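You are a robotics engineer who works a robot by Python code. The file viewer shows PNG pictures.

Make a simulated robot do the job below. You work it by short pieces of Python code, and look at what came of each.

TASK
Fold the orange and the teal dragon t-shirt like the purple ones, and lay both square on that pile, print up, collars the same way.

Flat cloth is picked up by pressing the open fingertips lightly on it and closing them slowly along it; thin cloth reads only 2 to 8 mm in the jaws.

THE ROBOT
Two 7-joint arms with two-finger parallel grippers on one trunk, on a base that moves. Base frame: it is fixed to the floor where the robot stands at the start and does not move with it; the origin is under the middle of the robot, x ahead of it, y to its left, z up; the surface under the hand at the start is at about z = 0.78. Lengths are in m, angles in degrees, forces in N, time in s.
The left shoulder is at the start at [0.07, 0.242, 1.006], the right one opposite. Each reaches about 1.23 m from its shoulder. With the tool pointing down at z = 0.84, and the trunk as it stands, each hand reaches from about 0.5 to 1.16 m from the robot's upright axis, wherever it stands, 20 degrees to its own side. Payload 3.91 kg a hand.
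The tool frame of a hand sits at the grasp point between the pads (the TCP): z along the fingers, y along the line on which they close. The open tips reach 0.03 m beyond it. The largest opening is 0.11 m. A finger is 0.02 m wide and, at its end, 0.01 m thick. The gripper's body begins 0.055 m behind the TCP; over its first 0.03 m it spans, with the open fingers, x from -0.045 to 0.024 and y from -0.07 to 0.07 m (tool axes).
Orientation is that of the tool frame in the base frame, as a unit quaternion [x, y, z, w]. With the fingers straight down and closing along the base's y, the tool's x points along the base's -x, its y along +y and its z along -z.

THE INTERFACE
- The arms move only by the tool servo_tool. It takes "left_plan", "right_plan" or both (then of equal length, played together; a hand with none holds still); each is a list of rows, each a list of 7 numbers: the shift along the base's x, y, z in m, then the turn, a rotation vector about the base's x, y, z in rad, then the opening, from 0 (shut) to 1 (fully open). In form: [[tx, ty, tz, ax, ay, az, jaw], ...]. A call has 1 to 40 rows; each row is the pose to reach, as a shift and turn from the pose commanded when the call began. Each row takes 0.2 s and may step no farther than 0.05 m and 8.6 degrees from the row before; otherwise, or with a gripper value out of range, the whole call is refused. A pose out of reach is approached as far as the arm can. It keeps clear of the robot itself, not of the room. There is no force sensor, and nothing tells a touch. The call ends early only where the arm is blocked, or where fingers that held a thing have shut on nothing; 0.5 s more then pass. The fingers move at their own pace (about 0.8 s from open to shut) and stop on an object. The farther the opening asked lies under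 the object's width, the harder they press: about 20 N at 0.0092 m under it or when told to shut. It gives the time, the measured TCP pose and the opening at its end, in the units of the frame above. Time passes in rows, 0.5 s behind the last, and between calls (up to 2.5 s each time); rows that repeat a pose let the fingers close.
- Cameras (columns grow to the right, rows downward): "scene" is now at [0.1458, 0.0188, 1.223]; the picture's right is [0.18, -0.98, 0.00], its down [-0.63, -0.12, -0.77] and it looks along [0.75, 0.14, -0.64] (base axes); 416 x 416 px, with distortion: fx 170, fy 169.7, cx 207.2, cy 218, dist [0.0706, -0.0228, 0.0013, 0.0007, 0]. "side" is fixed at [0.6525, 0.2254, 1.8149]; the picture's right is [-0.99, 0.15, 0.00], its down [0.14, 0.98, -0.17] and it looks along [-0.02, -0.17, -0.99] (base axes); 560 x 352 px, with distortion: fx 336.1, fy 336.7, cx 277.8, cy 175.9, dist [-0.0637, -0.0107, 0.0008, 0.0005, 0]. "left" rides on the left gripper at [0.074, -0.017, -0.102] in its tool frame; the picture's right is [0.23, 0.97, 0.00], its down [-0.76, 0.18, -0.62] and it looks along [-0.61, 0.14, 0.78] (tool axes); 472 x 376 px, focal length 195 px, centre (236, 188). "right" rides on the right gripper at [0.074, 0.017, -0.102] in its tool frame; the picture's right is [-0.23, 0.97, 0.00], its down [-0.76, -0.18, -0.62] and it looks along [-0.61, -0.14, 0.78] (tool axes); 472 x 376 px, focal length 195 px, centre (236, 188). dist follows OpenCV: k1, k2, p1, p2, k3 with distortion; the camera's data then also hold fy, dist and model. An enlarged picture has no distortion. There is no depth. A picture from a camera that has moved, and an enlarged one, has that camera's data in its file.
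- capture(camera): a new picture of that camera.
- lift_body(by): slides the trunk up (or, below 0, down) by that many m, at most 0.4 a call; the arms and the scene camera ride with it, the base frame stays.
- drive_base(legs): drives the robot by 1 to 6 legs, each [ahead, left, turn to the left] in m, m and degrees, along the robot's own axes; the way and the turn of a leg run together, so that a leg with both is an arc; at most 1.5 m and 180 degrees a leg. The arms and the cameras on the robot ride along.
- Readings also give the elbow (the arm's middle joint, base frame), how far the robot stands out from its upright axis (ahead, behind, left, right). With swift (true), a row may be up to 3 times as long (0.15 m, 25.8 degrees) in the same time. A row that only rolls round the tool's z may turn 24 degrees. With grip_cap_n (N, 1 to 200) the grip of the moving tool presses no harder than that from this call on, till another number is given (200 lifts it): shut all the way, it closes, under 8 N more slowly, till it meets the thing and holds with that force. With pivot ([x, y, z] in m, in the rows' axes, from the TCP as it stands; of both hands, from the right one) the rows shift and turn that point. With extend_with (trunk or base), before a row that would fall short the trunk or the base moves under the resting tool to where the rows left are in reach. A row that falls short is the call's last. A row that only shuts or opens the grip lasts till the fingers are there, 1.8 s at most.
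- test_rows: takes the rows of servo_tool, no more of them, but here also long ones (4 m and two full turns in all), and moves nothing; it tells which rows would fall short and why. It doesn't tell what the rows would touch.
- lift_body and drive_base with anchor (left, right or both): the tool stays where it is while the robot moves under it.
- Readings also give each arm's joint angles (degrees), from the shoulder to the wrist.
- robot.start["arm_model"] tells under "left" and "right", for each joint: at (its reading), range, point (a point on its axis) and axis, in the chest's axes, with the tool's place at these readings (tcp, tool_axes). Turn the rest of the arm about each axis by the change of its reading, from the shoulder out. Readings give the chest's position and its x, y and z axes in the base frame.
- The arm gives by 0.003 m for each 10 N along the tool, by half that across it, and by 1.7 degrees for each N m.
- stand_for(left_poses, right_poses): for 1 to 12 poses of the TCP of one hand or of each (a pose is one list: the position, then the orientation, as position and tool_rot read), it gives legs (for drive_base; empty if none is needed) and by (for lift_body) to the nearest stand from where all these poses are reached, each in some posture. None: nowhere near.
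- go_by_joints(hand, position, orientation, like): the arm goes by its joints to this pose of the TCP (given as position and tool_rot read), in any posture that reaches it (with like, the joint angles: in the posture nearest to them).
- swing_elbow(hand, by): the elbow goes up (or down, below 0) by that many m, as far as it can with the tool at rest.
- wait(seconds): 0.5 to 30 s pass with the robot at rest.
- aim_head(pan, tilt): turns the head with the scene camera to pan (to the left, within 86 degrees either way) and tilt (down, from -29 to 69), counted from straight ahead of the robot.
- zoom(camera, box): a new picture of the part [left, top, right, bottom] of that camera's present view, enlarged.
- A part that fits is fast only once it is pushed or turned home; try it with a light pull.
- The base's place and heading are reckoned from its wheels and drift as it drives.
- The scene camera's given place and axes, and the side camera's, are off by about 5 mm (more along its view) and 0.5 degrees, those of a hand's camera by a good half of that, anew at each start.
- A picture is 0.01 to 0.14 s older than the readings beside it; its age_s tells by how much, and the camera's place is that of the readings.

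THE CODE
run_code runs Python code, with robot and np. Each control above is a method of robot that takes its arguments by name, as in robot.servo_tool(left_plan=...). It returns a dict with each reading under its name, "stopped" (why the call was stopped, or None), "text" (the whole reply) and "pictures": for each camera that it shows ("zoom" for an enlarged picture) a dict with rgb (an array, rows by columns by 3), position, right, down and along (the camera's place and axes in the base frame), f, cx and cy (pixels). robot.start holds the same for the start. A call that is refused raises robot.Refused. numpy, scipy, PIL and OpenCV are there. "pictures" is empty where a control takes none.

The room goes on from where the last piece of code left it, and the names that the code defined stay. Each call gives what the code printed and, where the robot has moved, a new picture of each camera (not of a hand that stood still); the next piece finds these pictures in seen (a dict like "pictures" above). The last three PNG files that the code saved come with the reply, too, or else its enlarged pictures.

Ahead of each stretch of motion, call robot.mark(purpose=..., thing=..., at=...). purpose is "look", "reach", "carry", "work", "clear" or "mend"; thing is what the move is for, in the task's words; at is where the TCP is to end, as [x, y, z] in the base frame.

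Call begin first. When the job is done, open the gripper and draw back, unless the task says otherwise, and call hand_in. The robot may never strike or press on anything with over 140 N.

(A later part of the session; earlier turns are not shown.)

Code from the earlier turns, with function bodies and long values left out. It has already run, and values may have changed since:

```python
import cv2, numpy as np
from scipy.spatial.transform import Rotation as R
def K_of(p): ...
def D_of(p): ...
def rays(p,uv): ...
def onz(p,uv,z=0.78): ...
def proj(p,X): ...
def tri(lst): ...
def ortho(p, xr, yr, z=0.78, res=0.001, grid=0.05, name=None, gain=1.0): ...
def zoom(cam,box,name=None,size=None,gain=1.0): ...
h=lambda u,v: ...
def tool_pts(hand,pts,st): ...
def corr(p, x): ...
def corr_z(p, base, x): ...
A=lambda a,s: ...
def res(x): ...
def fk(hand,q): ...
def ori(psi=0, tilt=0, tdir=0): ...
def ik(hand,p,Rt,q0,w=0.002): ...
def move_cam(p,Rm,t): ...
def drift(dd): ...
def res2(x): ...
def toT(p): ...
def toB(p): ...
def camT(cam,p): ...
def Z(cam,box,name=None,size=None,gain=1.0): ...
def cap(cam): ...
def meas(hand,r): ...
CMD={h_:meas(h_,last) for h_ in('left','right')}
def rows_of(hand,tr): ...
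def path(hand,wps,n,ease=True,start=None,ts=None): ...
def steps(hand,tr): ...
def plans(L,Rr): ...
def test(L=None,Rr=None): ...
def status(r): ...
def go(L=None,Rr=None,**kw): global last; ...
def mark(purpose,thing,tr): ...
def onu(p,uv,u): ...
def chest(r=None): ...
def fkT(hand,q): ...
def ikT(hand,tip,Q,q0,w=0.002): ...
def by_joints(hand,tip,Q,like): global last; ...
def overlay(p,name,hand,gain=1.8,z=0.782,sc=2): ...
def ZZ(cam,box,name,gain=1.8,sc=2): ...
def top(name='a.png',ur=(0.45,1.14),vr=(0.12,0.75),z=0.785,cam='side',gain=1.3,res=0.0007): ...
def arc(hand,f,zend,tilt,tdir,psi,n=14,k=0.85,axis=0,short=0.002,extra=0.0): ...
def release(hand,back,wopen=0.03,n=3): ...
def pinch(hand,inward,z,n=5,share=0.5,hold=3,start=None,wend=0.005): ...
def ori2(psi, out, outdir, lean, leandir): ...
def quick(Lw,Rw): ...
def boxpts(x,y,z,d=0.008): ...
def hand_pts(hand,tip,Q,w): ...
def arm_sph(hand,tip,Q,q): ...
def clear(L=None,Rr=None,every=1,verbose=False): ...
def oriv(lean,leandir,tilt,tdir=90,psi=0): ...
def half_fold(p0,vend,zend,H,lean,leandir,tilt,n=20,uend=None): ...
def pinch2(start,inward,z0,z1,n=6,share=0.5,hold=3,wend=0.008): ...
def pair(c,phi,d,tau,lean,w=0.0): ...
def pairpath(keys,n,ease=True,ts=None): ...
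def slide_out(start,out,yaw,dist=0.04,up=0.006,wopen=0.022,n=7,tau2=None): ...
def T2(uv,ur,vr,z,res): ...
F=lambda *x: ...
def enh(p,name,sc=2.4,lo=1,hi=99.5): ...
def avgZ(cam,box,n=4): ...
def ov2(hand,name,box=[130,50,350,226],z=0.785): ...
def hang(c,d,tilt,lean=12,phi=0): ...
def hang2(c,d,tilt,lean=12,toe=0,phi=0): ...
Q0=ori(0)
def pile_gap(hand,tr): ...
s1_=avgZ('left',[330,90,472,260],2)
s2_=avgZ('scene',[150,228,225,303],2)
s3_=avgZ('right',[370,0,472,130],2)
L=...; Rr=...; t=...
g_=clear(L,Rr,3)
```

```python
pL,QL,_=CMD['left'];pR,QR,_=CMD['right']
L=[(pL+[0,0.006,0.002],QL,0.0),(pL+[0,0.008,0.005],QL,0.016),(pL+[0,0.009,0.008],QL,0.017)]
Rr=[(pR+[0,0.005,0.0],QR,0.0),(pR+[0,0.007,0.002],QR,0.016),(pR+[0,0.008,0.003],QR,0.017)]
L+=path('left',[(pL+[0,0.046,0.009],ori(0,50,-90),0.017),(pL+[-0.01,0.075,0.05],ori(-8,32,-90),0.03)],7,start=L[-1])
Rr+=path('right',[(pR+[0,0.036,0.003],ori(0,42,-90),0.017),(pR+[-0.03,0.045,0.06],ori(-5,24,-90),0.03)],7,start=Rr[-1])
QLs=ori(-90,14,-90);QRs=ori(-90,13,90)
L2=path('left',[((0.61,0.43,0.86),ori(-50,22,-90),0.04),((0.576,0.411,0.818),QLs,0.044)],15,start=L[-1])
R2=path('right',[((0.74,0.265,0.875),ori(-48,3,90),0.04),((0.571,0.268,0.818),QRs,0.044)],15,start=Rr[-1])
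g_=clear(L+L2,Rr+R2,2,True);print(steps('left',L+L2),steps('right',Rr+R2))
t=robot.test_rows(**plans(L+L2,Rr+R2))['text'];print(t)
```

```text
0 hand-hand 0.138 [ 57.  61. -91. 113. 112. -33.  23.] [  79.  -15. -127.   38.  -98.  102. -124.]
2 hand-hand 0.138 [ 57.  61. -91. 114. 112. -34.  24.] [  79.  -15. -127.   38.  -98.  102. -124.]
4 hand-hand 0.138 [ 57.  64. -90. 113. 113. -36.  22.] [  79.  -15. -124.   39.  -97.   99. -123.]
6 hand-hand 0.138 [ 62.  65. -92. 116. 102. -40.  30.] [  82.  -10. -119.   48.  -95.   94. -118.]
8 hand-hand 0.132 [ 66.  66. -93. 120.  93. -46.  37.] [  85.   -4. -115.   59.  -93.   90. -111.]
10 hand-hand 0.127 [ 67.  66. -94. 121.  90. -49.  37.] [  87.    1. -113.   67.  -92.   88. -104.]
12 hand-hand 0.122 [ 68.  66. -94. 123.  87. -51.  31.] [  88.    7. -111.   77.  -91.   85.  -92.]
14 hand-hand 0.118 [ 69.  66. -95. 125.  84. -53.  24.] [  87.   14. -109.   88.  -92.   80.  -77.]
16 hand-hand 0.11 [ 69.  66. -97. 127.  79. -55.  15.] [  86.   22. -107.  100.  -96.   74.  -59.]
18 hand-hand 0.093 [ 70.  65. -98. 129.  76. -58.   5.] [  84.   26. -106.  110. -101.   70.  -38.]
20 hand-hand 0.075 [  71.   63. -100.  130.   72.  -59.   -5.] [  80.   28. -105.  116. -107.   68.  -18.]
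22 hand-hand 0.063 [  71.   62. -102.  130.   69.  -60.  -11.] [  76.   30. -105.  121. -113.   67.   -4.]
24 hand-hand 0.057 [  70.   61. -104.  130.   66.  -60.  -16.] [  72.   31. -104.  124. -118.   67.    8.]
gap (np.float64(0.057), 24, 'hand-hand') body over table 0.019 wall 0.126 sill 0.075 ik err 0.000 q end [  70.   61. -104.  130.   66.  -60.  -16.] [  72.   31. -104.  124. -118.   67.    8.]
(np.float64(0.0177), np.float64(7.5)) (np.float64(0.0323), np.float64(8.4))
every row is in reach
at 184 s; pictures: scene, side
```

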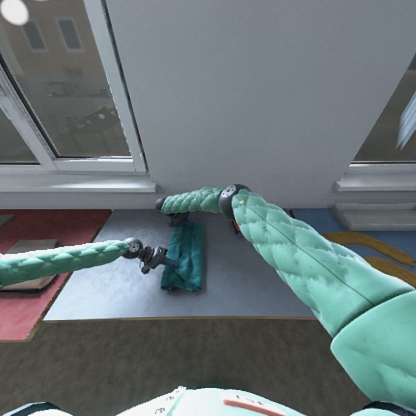

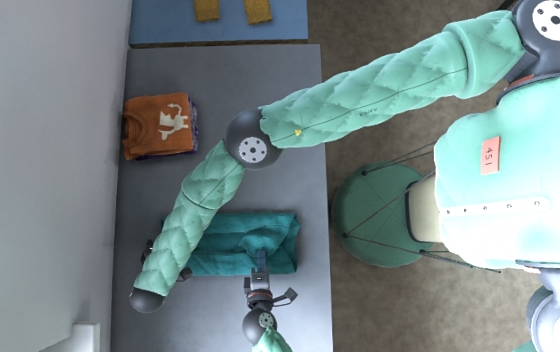

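```python
mark('clear','teal t-shirt, right side',L); r=go(L,Rr)
mark('reach','teal t-shirt, shoulder corners',L2); r=go(L2,R2)
q=top('a.png',vr=(0.13,0.56),ur=(0.46,1.05),gain=1.25,res=0.0006);a=ov2('left','b.png');b=ov2('right','c.png')
```

```text
left tip [0.6579 0.4363 0.8559] err mm [-0.1 -1.  -0.1] rot 0.1 w 0.0303 [68.3, 66.5, -94.9, 122.0, 89.5, -47.7, 40.5]
right tip [0.9202 0.3329 0.8596] err mm [-0.8 -1.7  1.6] rot 0.2 w 0.0303 [87.5, -1.0, -113.9, 64.9, -92.3, 89.1, -107.9]
left tip [0.5759 0.4109 0.8179] err mm [-0.1 -0.1 -0.1] rot 0.3 w 0.0432 [71.6, 60.9, -104.6, 131.1, 65.8, -60.4, -15.8]
right tip [0.5707 0.2664 0.8203] err mm [-0.3 -1.6  2.3] rot 0.2 w 0.0432 [74.9, 30.2, -106.9, 124.6, -117.8, 65.3, 9.8]
at 191 s; pictures: scene, right, left, side, a.png, b.png, c.png
```

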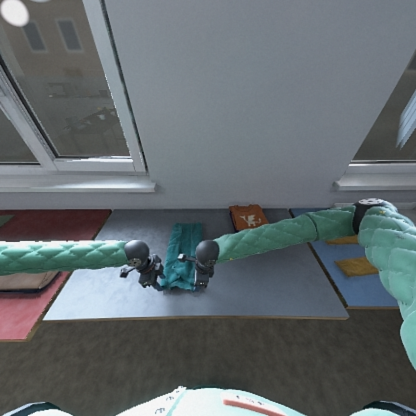

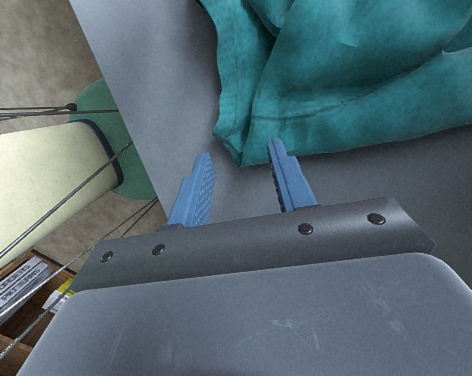

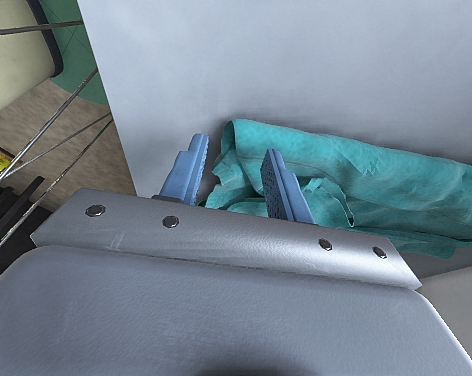

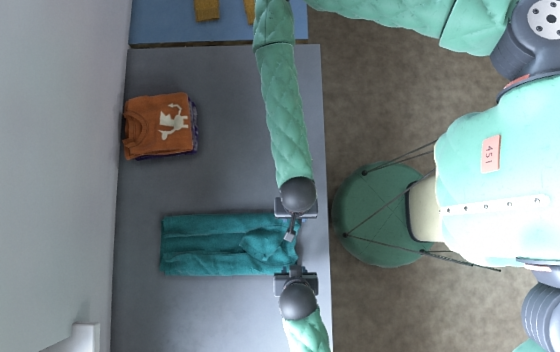

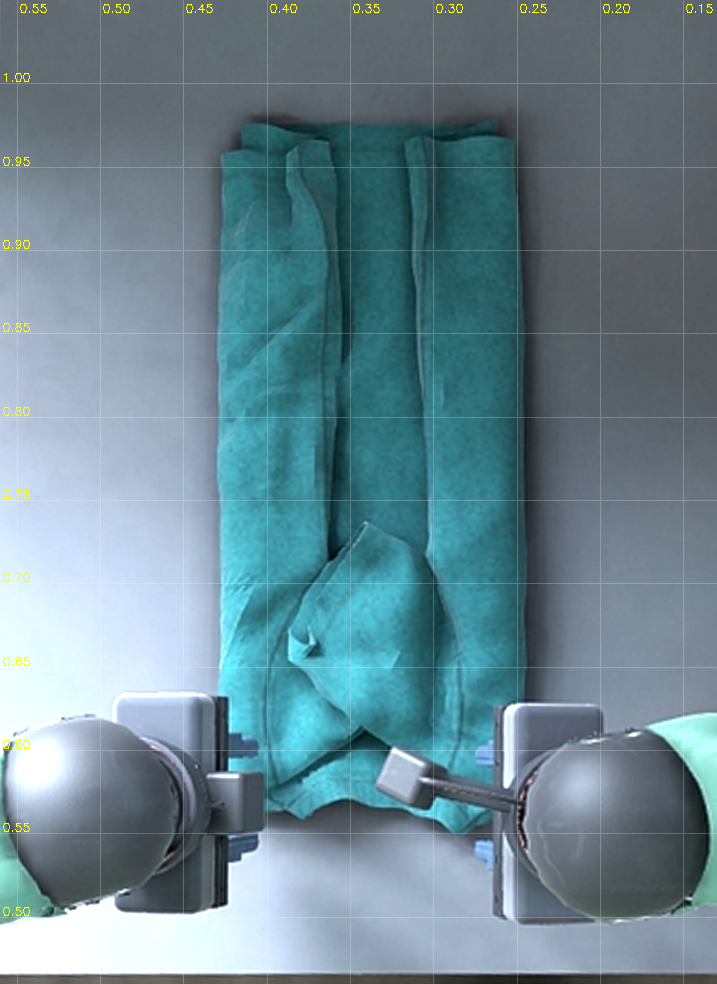

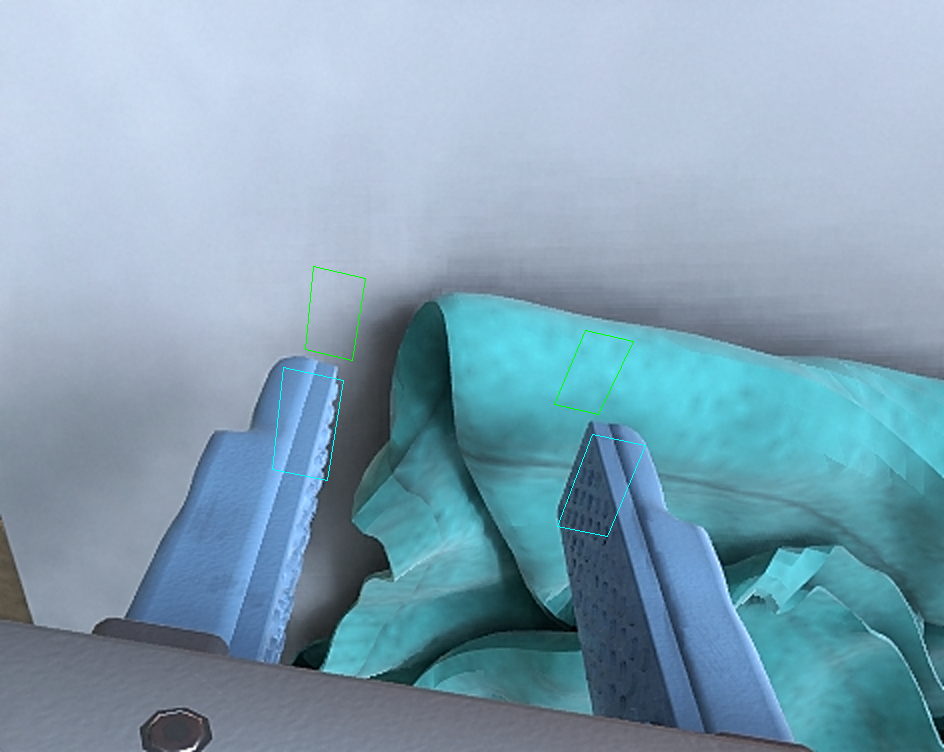

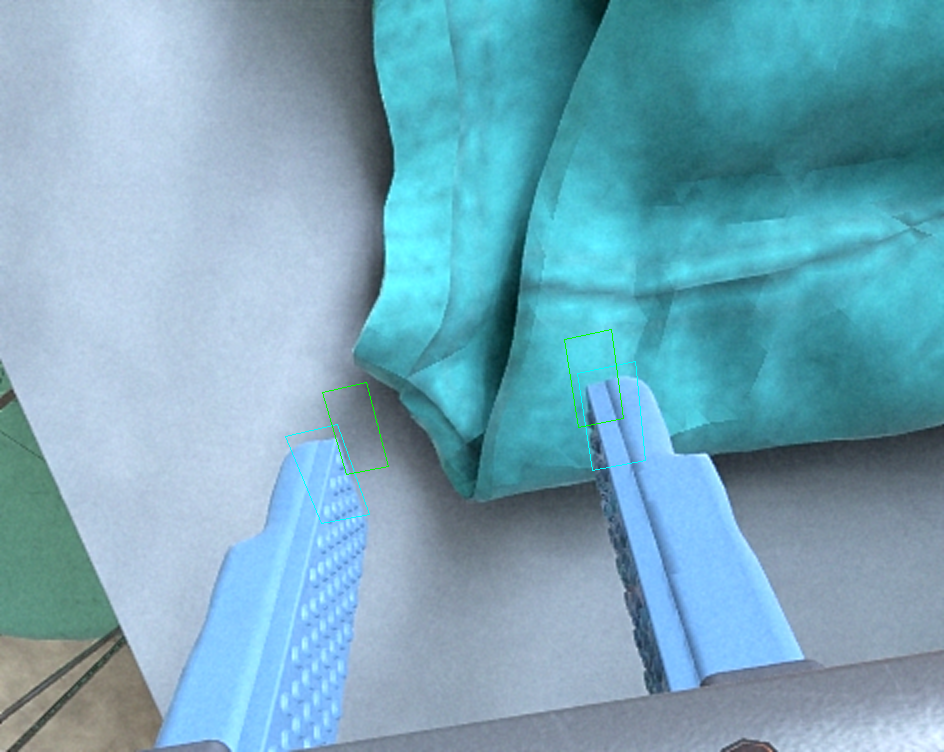

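```python
def oriu(lean,leandir,tilt):
    return R.from_rotvec(np.array([0,1,0])*np.radians(tilt))*ori(-90,lean,leandir)   # fingers point back to the robot
print(oriu(0,0,40).apply([0,0,1]))
def half_fold_u(p0,uend,zend,H,lean,leandir,tilt,n=19,z0=None,vend=None):
    out=[];p0=np.array(p0,float);c=(p0[0]+uend)/2;r0=p0[0]-c
    for i in range(1,n+1):
        s=i/n; s=s-0.3*np.sin(2*np.pi*s)/(2*np.pi); ph=np.pi*s
        q=p0.copy(); q[0]=c+r0*(0.6*np.cos(ph)+0.4*(1-2*s)); q[2]=p0[2]+(zend-p0[2])*s+H*np.sin(ph)
        if vend is not None: q[1]+=(vend-p0[1])*s
        out.append((q,oriu(lean,leandir,tilt*min(1,s*1.1)),0.0))
    return out
L=path('left',[((0.578,0.411,0.7825),QLs,0.044)],4);Rr=path('right',[((0.576,0.267,0.7802),QRs,0.046)],4)
L+=pinch('left',(1,0,0),0.7825,start=L[-1],n=6,wend=0.007,share=0.47);Rr+=pinch('right',(1,0,0),0.7802,start=Rr[-1],n=6,wend=0.007,share=0.47)
La=path('left',[(L[-1][0]+[-0.075,0,0.02],QLs,0.0)],5,start=L[-1]);Ra=path('right',[(Rr[-1][0]+[-0.075,0,0.02],QRs,0.0)],5,start=Rr[-1])
Lb=half_fold_u(La[-1][0],0.894,0.81,0.10,14,-90,48);Rb=half_fold_u(Ra[-1][0],0.894,0.808,0.10,13,90,48)
print(L[-1][0],Rr[-1][0])
g_=clear(L+La+Lb,Rr+Ra+Rb,4,True)
t=robot.test_rows(**plans(L+La+Lb,Rr+Ra+Rb))['text'];print(t)
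```

```text
[-0.6428  0.     -0.766 ]
[0.5954 0.411  0.7825] [0.5943 0.267  0.7802]
0 hand-hand 0.057 [  71.   61. -105.  130.   66.  -59.  -17.] [  74.   30. -107.  123. -118.   64.    9.]
4 hand-hand 0.057 [  69.   59. -106.  127.   64.  -57.  -17.] [  72.   29. -108.  120. -120.   63.    8.]
8 hand-hand 0.057 [  70.   59. -105.  126.   65.  -57.  -18.] [  73.   29. -108.  119. -118.   62.    6.]
12 hand-hand 0.057 [  70.   59. -105.  126.   66.  -57.  -18.] [  73.   29. -108.  119. -118.   62.    6.]
16 hand-hand 0.057 [  68.   62. -106.  134.   60.  -59.  -13.] [  72.   30. -109.  126. -123.   66.   13.]
20 hand-hand 0.057 [  72.   62. -104.  132.   74.  -63.  -18.] [  74.   30. -105.  125. -110.   66.    8.]
24 hand-hand 0.057 [ 77.  57. -98. 120.  96. -72. -28.] [ 76.  31. -97. 114. -88.  71.  -8.]
28 hand-hand 0.057 [ 77.  46. -94.  95. 113. -87. -40.] [ 74.  24. -91.  89. -70.  84. -25.]
32 hand-hand 0.057 [  74.   33.  -94.   68.  120. -100.  -50.] [ 71.  13. -89.  60. -63.  98. -39.]
36 hand-hand 0.057 [  72.   25.  -95.   51.  120. -105.  -58.] [ 69.   5. -90.  40. -63. 104. -49.]
gap (np.float64(0.057), 0, 'hand-hand') body over table 0.027 wall 0.024 sill 0.008 ik err 0.000 q end [  72.   25.  -95.   51.  120. -105.  -58.] [ 69.   5. -90.  40. -63. 104. -49.]
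every row is in reach
at 191 s; pictures: scene, side
```

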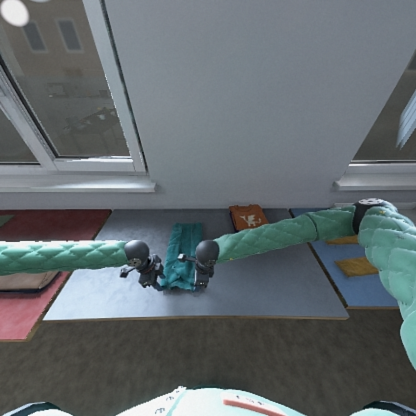

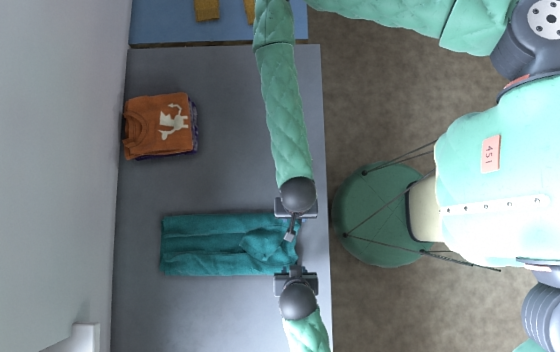

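```python
r=go(L,Rr)
a=ov2('left','b.png');b=ov2('right','c.png')
La=path('left',[(CMD['left'][0]+[-0.11,0,0.022],QLs,0.0)],6);Ra=path('right',[(CMD['right'][0]+[-0.11,0,0.022],QRs,0.0)],6)
Lb=half_fold_u(La[-1][0],0.86,0.81,0.10,14,-90,48);Rb=half_fold_u(Ra[-1][0],0.86,0.808,0.10,13,90,48)
g_=clear(La+Lb,Ra+Rb,4)
t=robot.test_rows(**plans(La+Lb,Ra+Rb))['text'];print(t)
```

```text
left tip [0.5957 0.4107 0.7856] err mm [ 0.4 -0.3  3.1] rot 0.3 w 0.0041 [70.1, 59.0, -105.4, 126.5, 65.4, -57.6, -18.0]
right tip [0.5933 0.2662 0.7851] err mm [-1.  -0.8  4.9] rot 0.2 w 0.0075 [73.1, 29.8, -107.8, 119.9, -118.3, 62.6, 6.3]
gap (np.float64(0.057), 0, 'hand-hand') body over table 0.027 wall 0.058 sill 0.024 ik err 0.000 q end [  71.   29.  -95.   59.  120. -102.  -54.] [ 68.   9. -89.  50. -63. 101. -44.]
every row is in reach
at 199 s; pictures: scene, right, left, side, b.png, c.png
```

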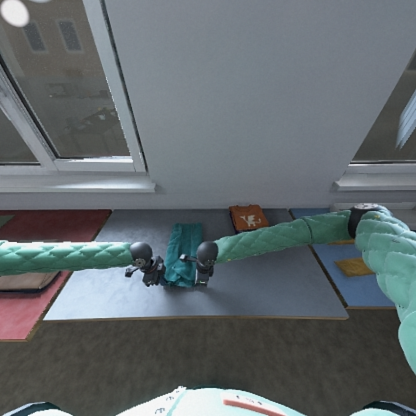

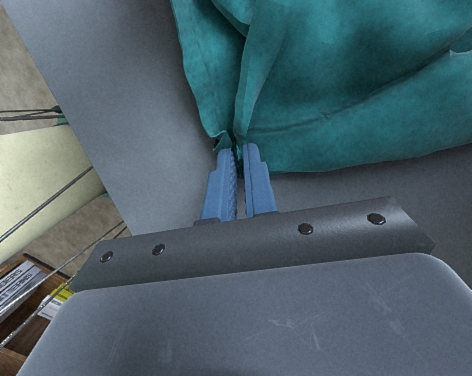

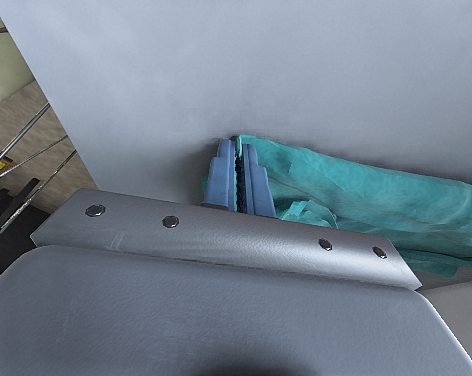

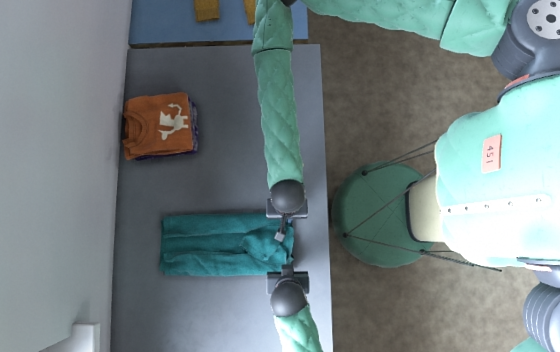

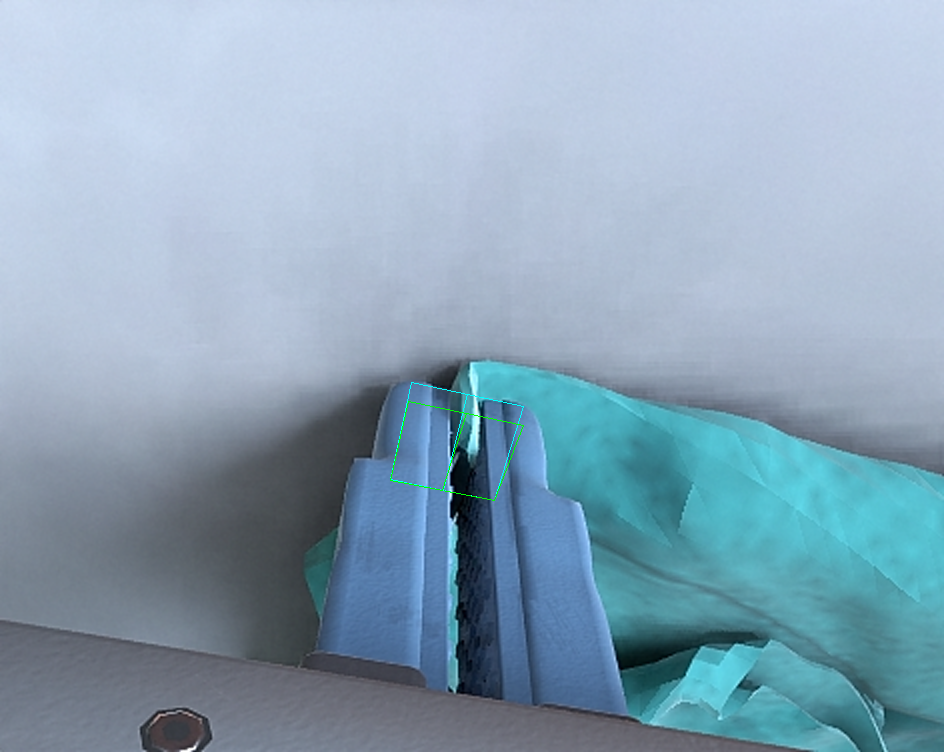

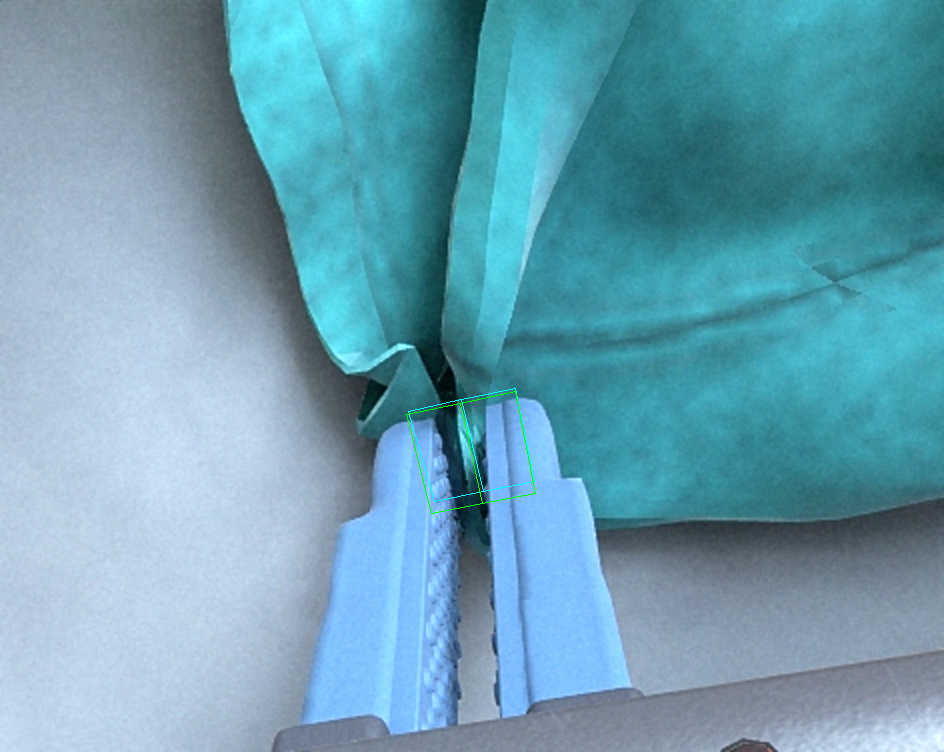

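```python
mark('work','teal t-shirt: fold the collar half onto the hem half',Lb)
r=go(La+Lb[:12],Ra+Rb[:12])
q=top('a.png',vr=(0.13,0.56),ur=(0.46,1.05),gain=1.25,res=0.0006);a=ZZ('scene',[130,190,250,310],'b.png',1.3,2.4)
```

```text
left tip [0.7547 0.4104 0.8939] err mm [ 0.8 -0.6 -0.9] rot 0.2 w 0.0037 [78.7, 45.4, -97.6, 95.2, 115.9, -86.7, -39.7]
right tip [0.7524 0.2662 0.8947] err mm [-1.2 -0.8  2. ] rot 0.2 w 0.0058 [76.6, 24.5, -94.6, 89.1, -65.4, 82.9, -25.4]
at 205 s; pictures: scene, right, left, side, a.png, b.png
```

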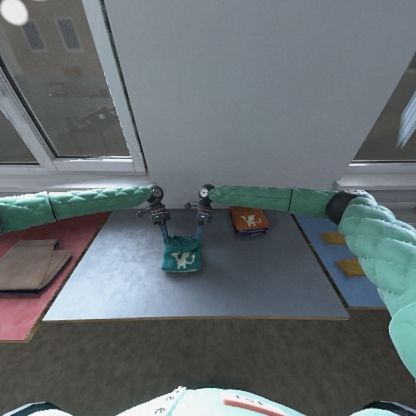

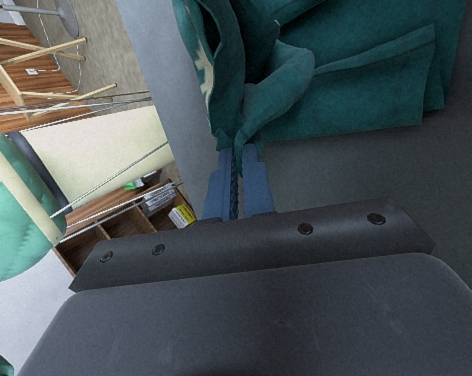

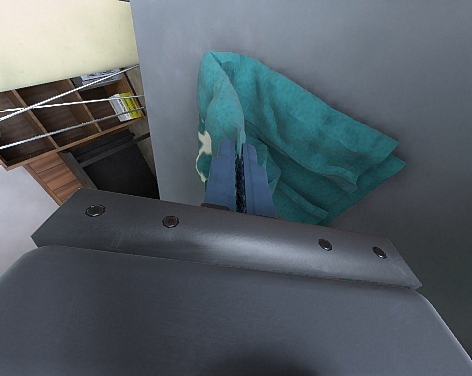

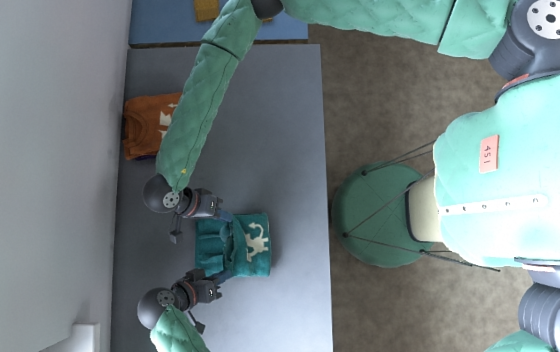

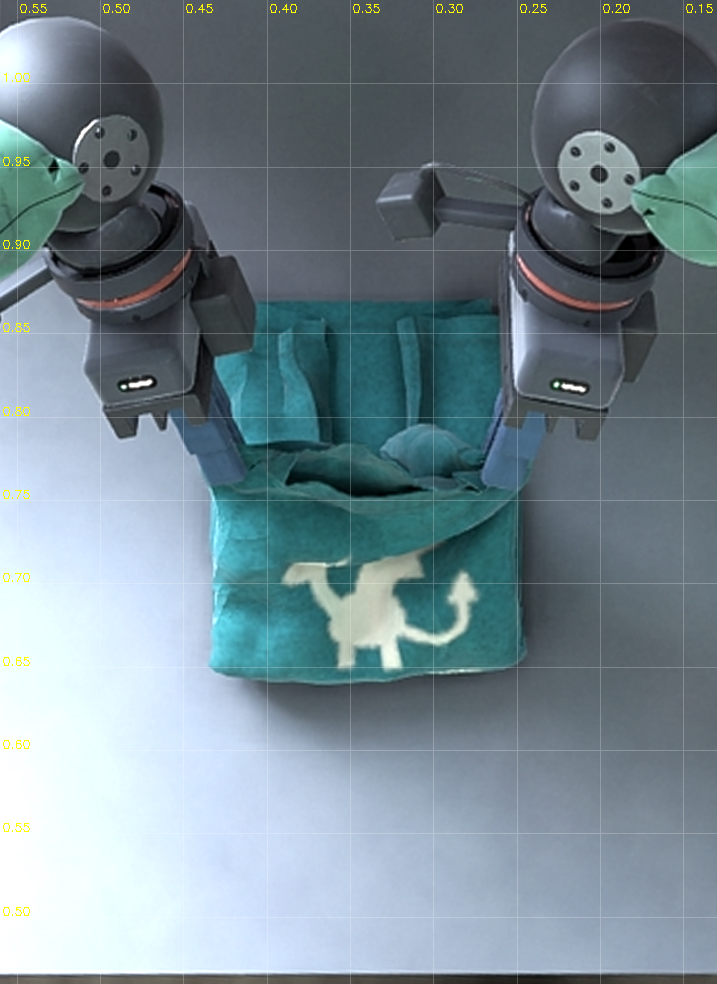

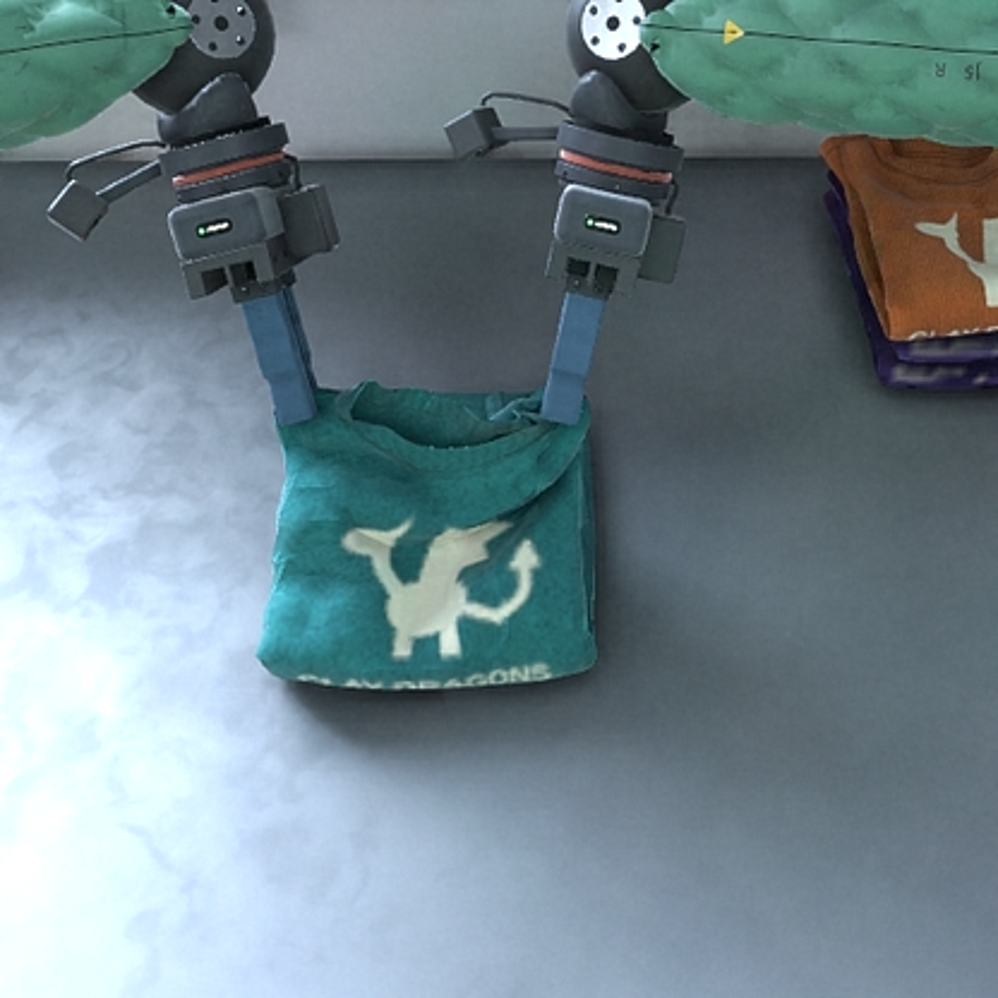

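```python
Lb=half_fold_u(La[-1][0],0.856,0.81,0.10,14,-90,48);Rb=half_fold_u(Ra[-1][0],0.856,0.808,0.10,13,90,48)
r=go(Lb[12:],Rb[12:])
q=top('a.png',vr=(0.16,0.52),ur=(0.6,0.98),gain=1.4,res=0.0004,z=0.795);a=ZZ('scene',[140,205,230,295],'b.png',1.4,2.4);b=ZZ('right',[110,0,370,200],'c.png',2)
```

```text
left tip [0.8563 0.4113 0.8103] err mm [0.3 0.3 0.3] rot 0.3 w 0.0037 [73.6, 30.5, -99.0, 63.5, 123.0, -99.6, -52.9]
right tip [0.8555 0.2666 0.8097] err mm [-0.5 -0.4  1.7] rot 0.2 w 0.0058 [71.0, 11.6, -94.2, 55.3, -58.5, 97.4, -42.1]
at 208 s; pictures: scene, right, left, side, a.png, b.png, c.png
```

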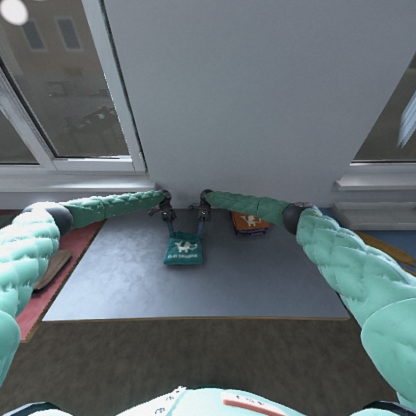

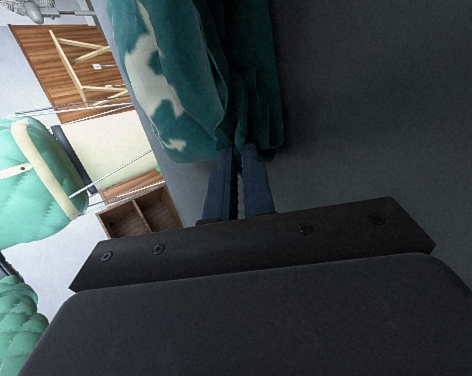

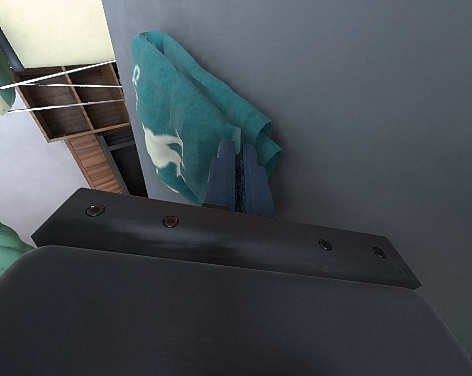

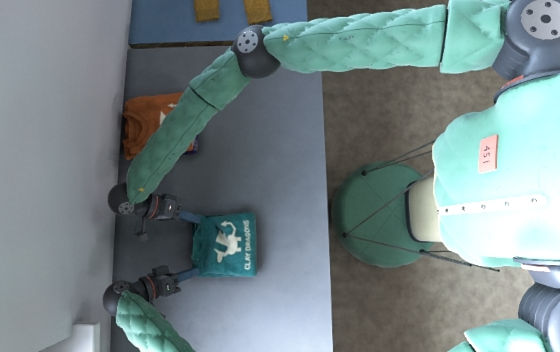

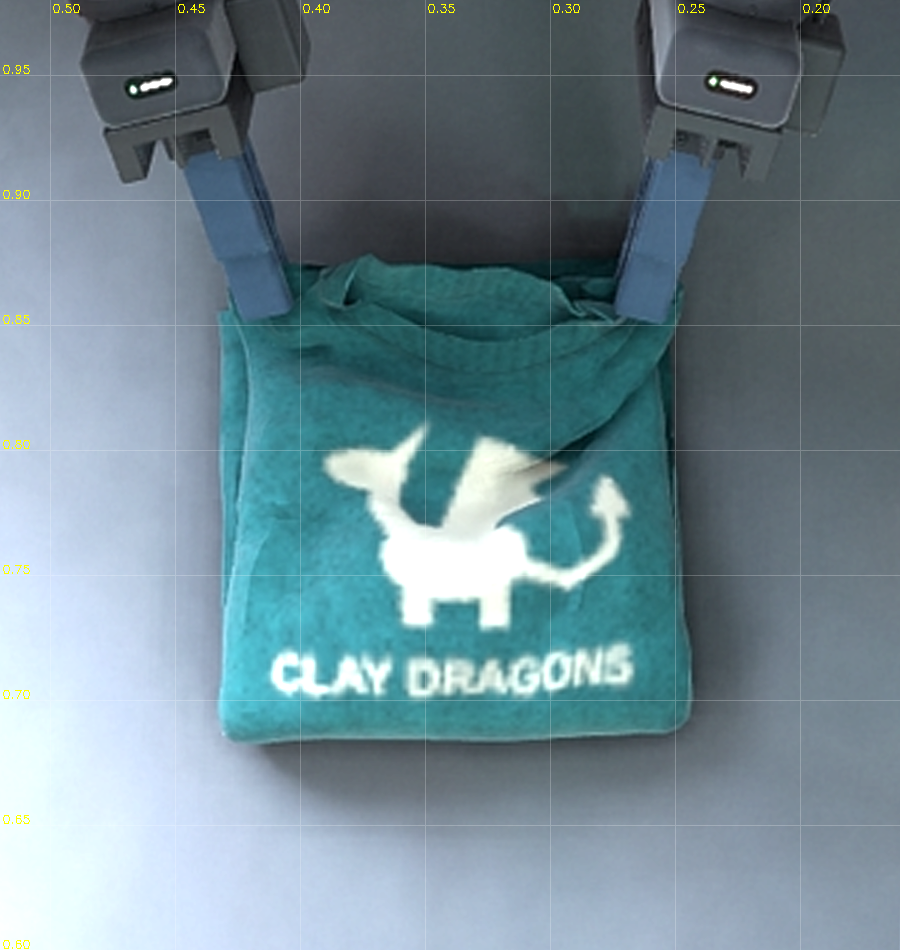

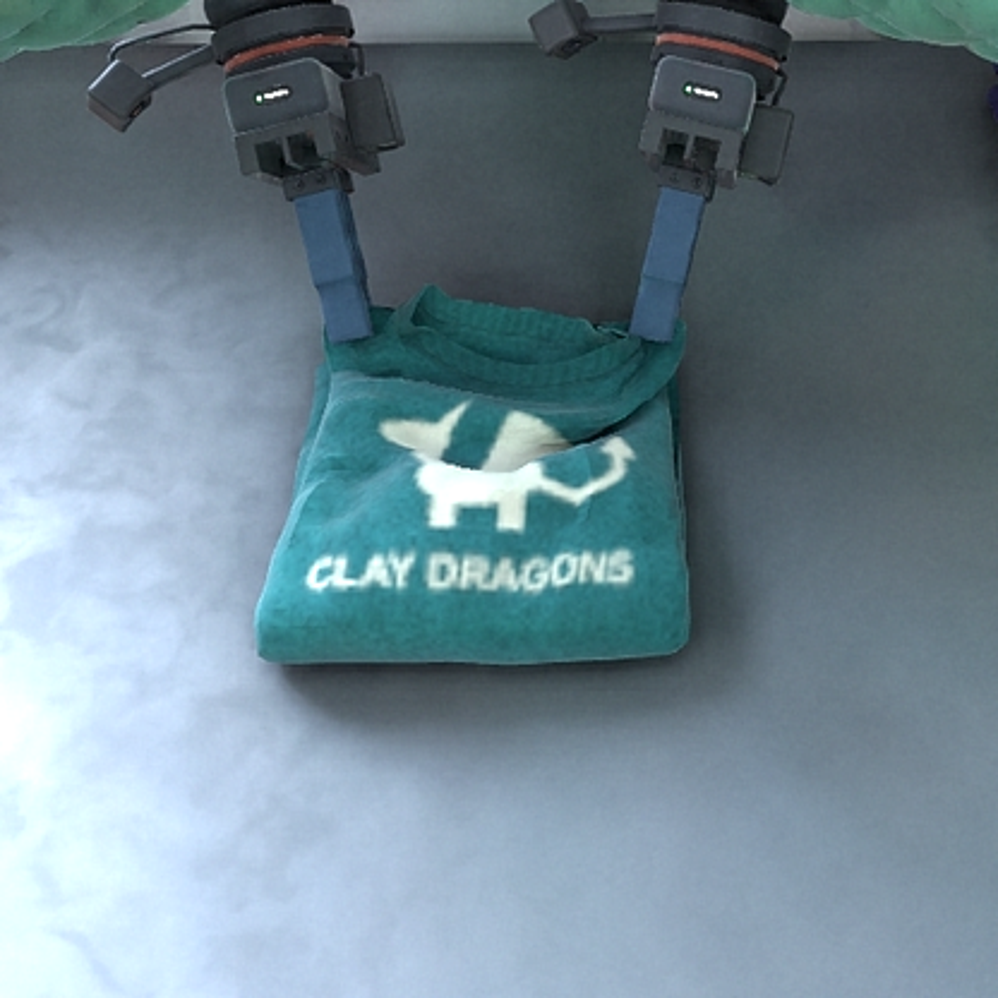

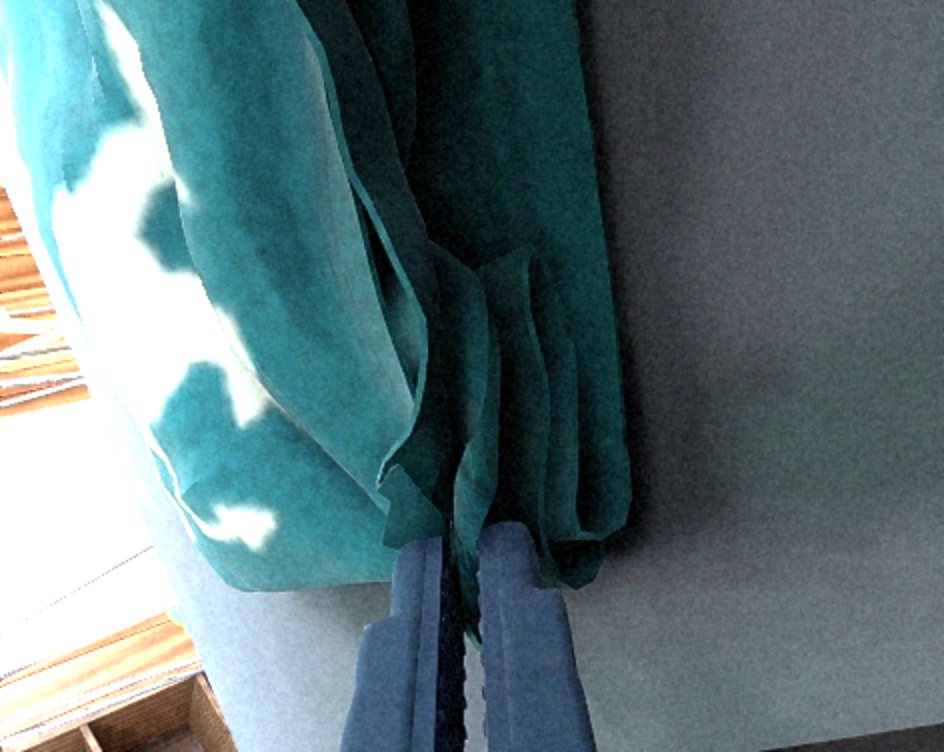

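```python
pL,QL,_=CMD['left'];pR,QR,_=CMD['right']
L=[(pL+[0.002,0,0.0],QL,0.016),(pL+[0.004,0,0.002],oriu(14,-90,47),0.018)]
Rr=[(pR+[0.002,0,0.0],QR,0.016),(pR+[0.004,0,0.002],oriu(13,90,47),0.018)]
L+=path('left',[(pL+[0.04,0.002,0.001],oriu(12,-90,36),0.018),(pL+[0.05,0.012,0.05],oriu(12,-90,18),0.03)],7,start=L[-1])
Rr+=path('right',[(pR+[0.04,-0.002,0.001],oriu(13,90,36),0.018),(pR+[0.05,-0.012,0.05],oriu(13,90,18),0.03)],7,start=Rr[-1])
g_=clear(L,Rr,1);print(steps('left',L),steps('right',Rr),pile_gap('right',Rr))
t=robot.test_rows(**plans(L,Rr))['text'];print(t)
```

```text
gap (np.float64(0.057), 3, 'hand-hand') body over table 0.027 wall 0.052 sill 0.023 ik err 0.000 q end [ 80.  38. -99.  78. 106. -80. -51.] [ 78.  19. -96.  72. -75.  77. -39.]
(np.float64(0.016), np.float64(5.6)) (np.float64(0.0159), np.float64(5.5)) 0.104
every row is in reach
at 208 s; pictures: scene, side
```

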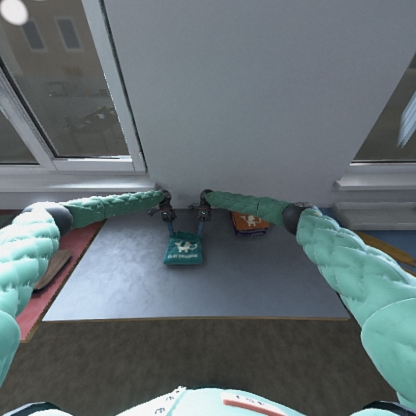

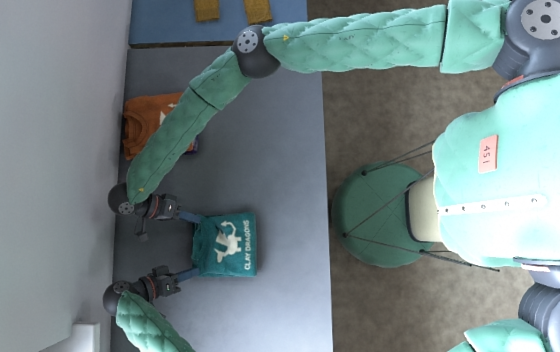

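```python
mark('clear','teal t-shirt, shoulder corners',L); r=go(L,Rr)
q=top('a.png',vr=(0.16,0.52),ur=(0.6,0.98),gain=1.4,res=0.0004,z=0.795);a=ZZ('scene',[145,210,225,290],'b.png',1.4,2.4);b=avgZ('right',[60,0,330,190],2);enh(b,'c.png',2)
```

```text
left tip [0.9057 0.4232 0.8599] err mm [-0.3  0.2 -0.1] rot 0.3 w 0.0299 [80.0, 38.3, -98.4, 79.3, 105.5, -79.5, -50.7]
right tip [0.9051 0.2538 0.8602] err mm [-0.9 -1.2  2.2] rot 0.2 w 0.0296 [79.1, 19.5, -97.1, 73.1, -74.7, 76.8, -38.1]
at 210 s; pictures: scene, right, left, side, a.png, b.png, c.png
```

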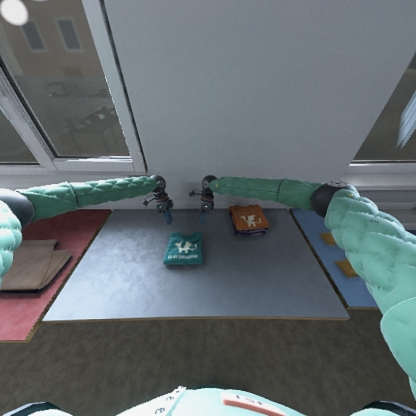

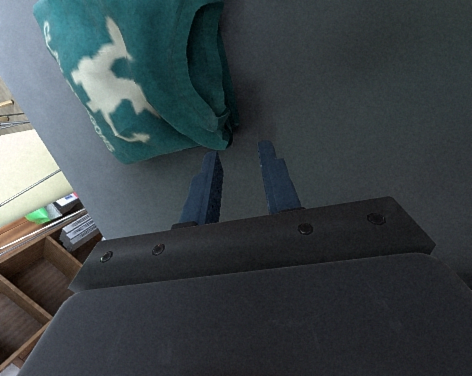

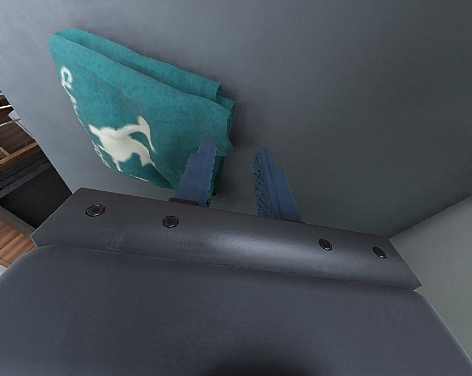

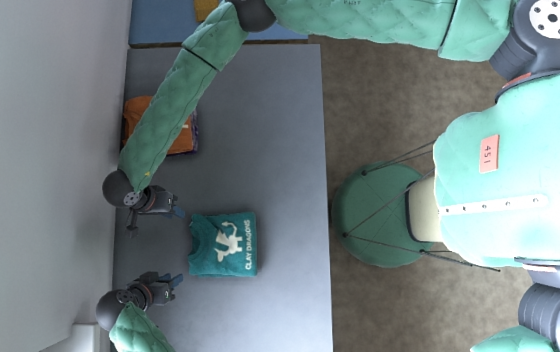

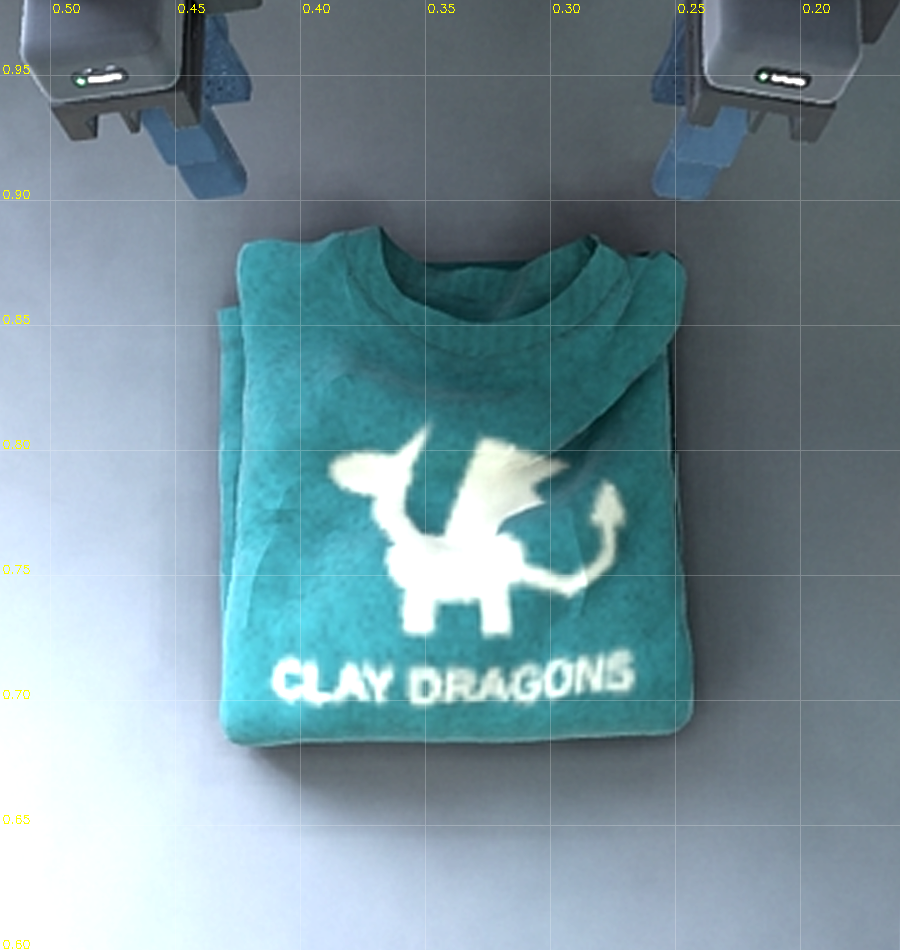

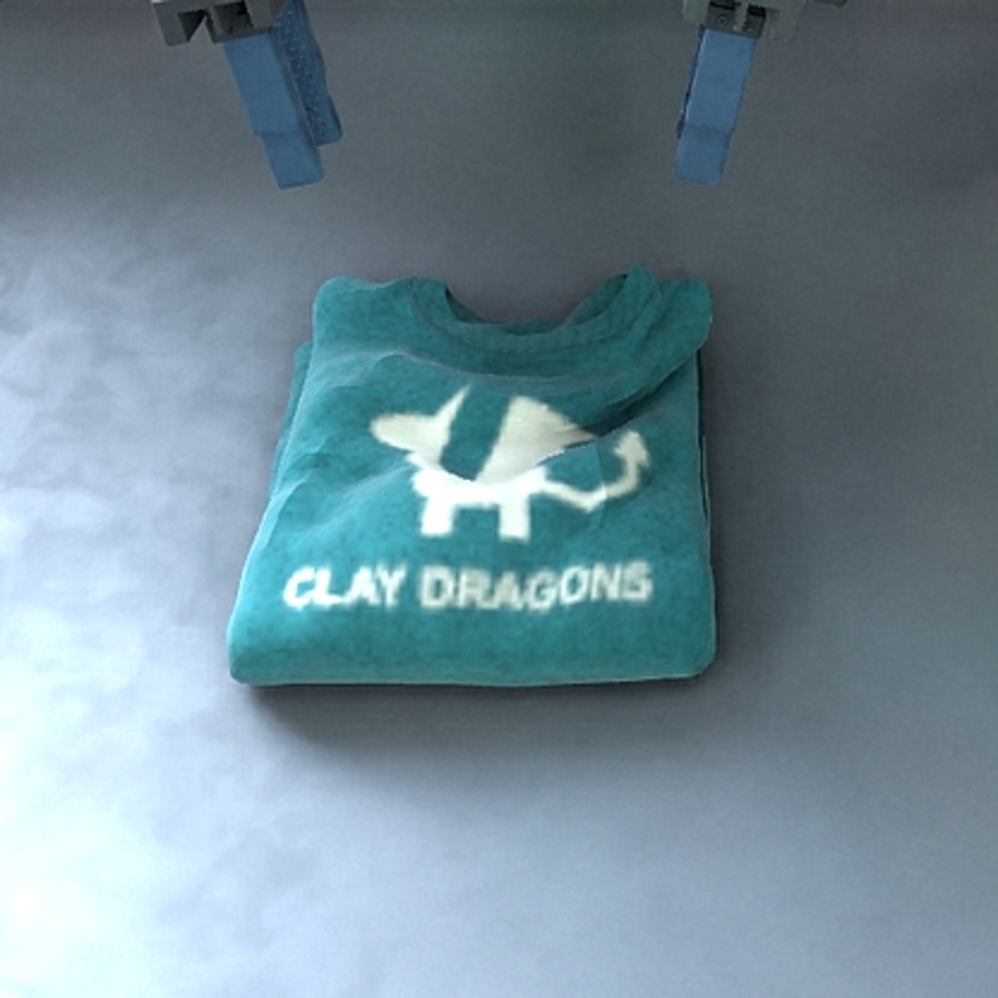

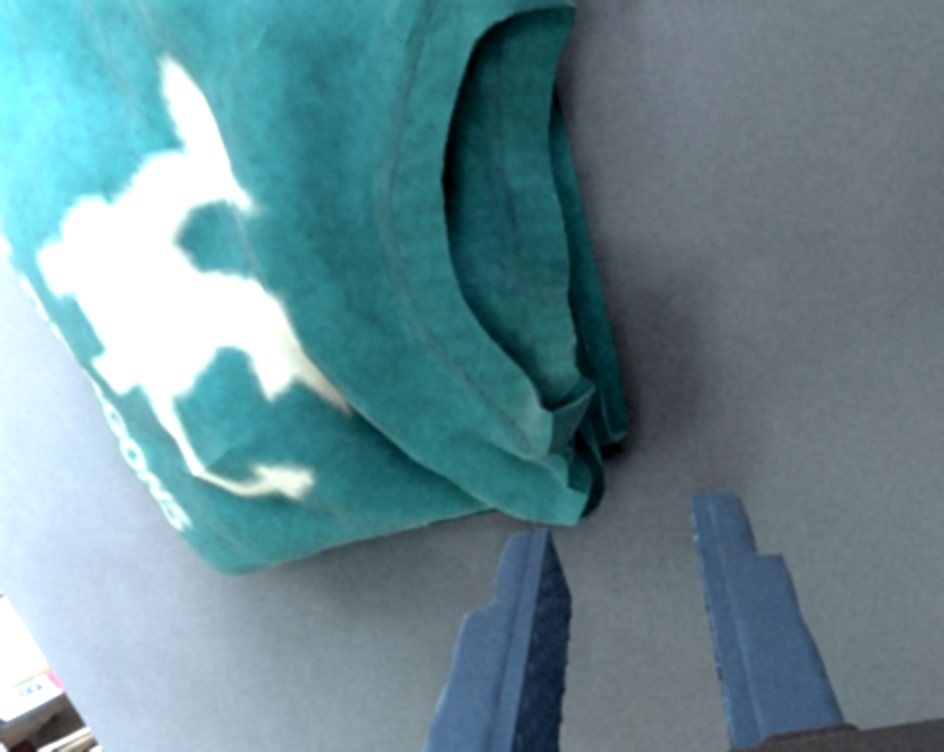

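```python
def tri_o(a,q,s_,d_,ur,vr,z,res=0.0004): 
    X,e=tri([(a,A(s_,2.4)),(q,proj(q,T2(d_,ur,vr,z,res))[0])]);return X,np.abs(e).max().round(1)
for n,s_,d_ in [('horn',(468,386),(428,427)),('snout',(371,428),(329,469)),('wingTL',(517,396),(480,438)),('wing tip',(598,437),(568,466)),('tail',(634,432),(609,480)),('footL',(420,534),(404,633)),('footR',(528,539),(510,634)),('C',(286,588),(272,675)),('S',(652,583),(634,668)),('M',(560,592),(530,685)),('colR',(638,264),(590,234)),('colL',(443,283),(380,227))]:
    print(n,*tri_o(a,q,s_,d_,(0.6,0.98),(0.16,0.52),0.795))
a2=ZZ('scene',[220,190,280,250],'b.png',1.8,2.4);q2=top('a.png',vr=(-0.2,0.12),ur=(0.82,1.14),z=0.845,res=0.0004,gain=1.8,cam='scene')
```

```text
horn [0.8032 0.3479 0.8268] 0.4
snout [0.7883 0.3872 0.818 ] 0.6
wingTL [0.7993 0.3276 0.8247] 0.2
wing tip [0.7912 0.2938 0.8079] 0.8
tail [0.7836 0.2779 0.8205] 0.8
footL [0.7224 0.3571 0.8352] 0.8
footR [0.7225 0.3161 0.8314] 0.4
C [0.7076 0.4089 0.8213] 0.4
S [0.7104 0.268  0.8193] 0.6
M [0.7041 0.3058 0.8219] 2.5
colR [0.8808 0.2829 0.8172] 1.5
colL [0.8879 0.3694 0.7985] 1.5
at 210 s; pictures: b.png, a.png
```

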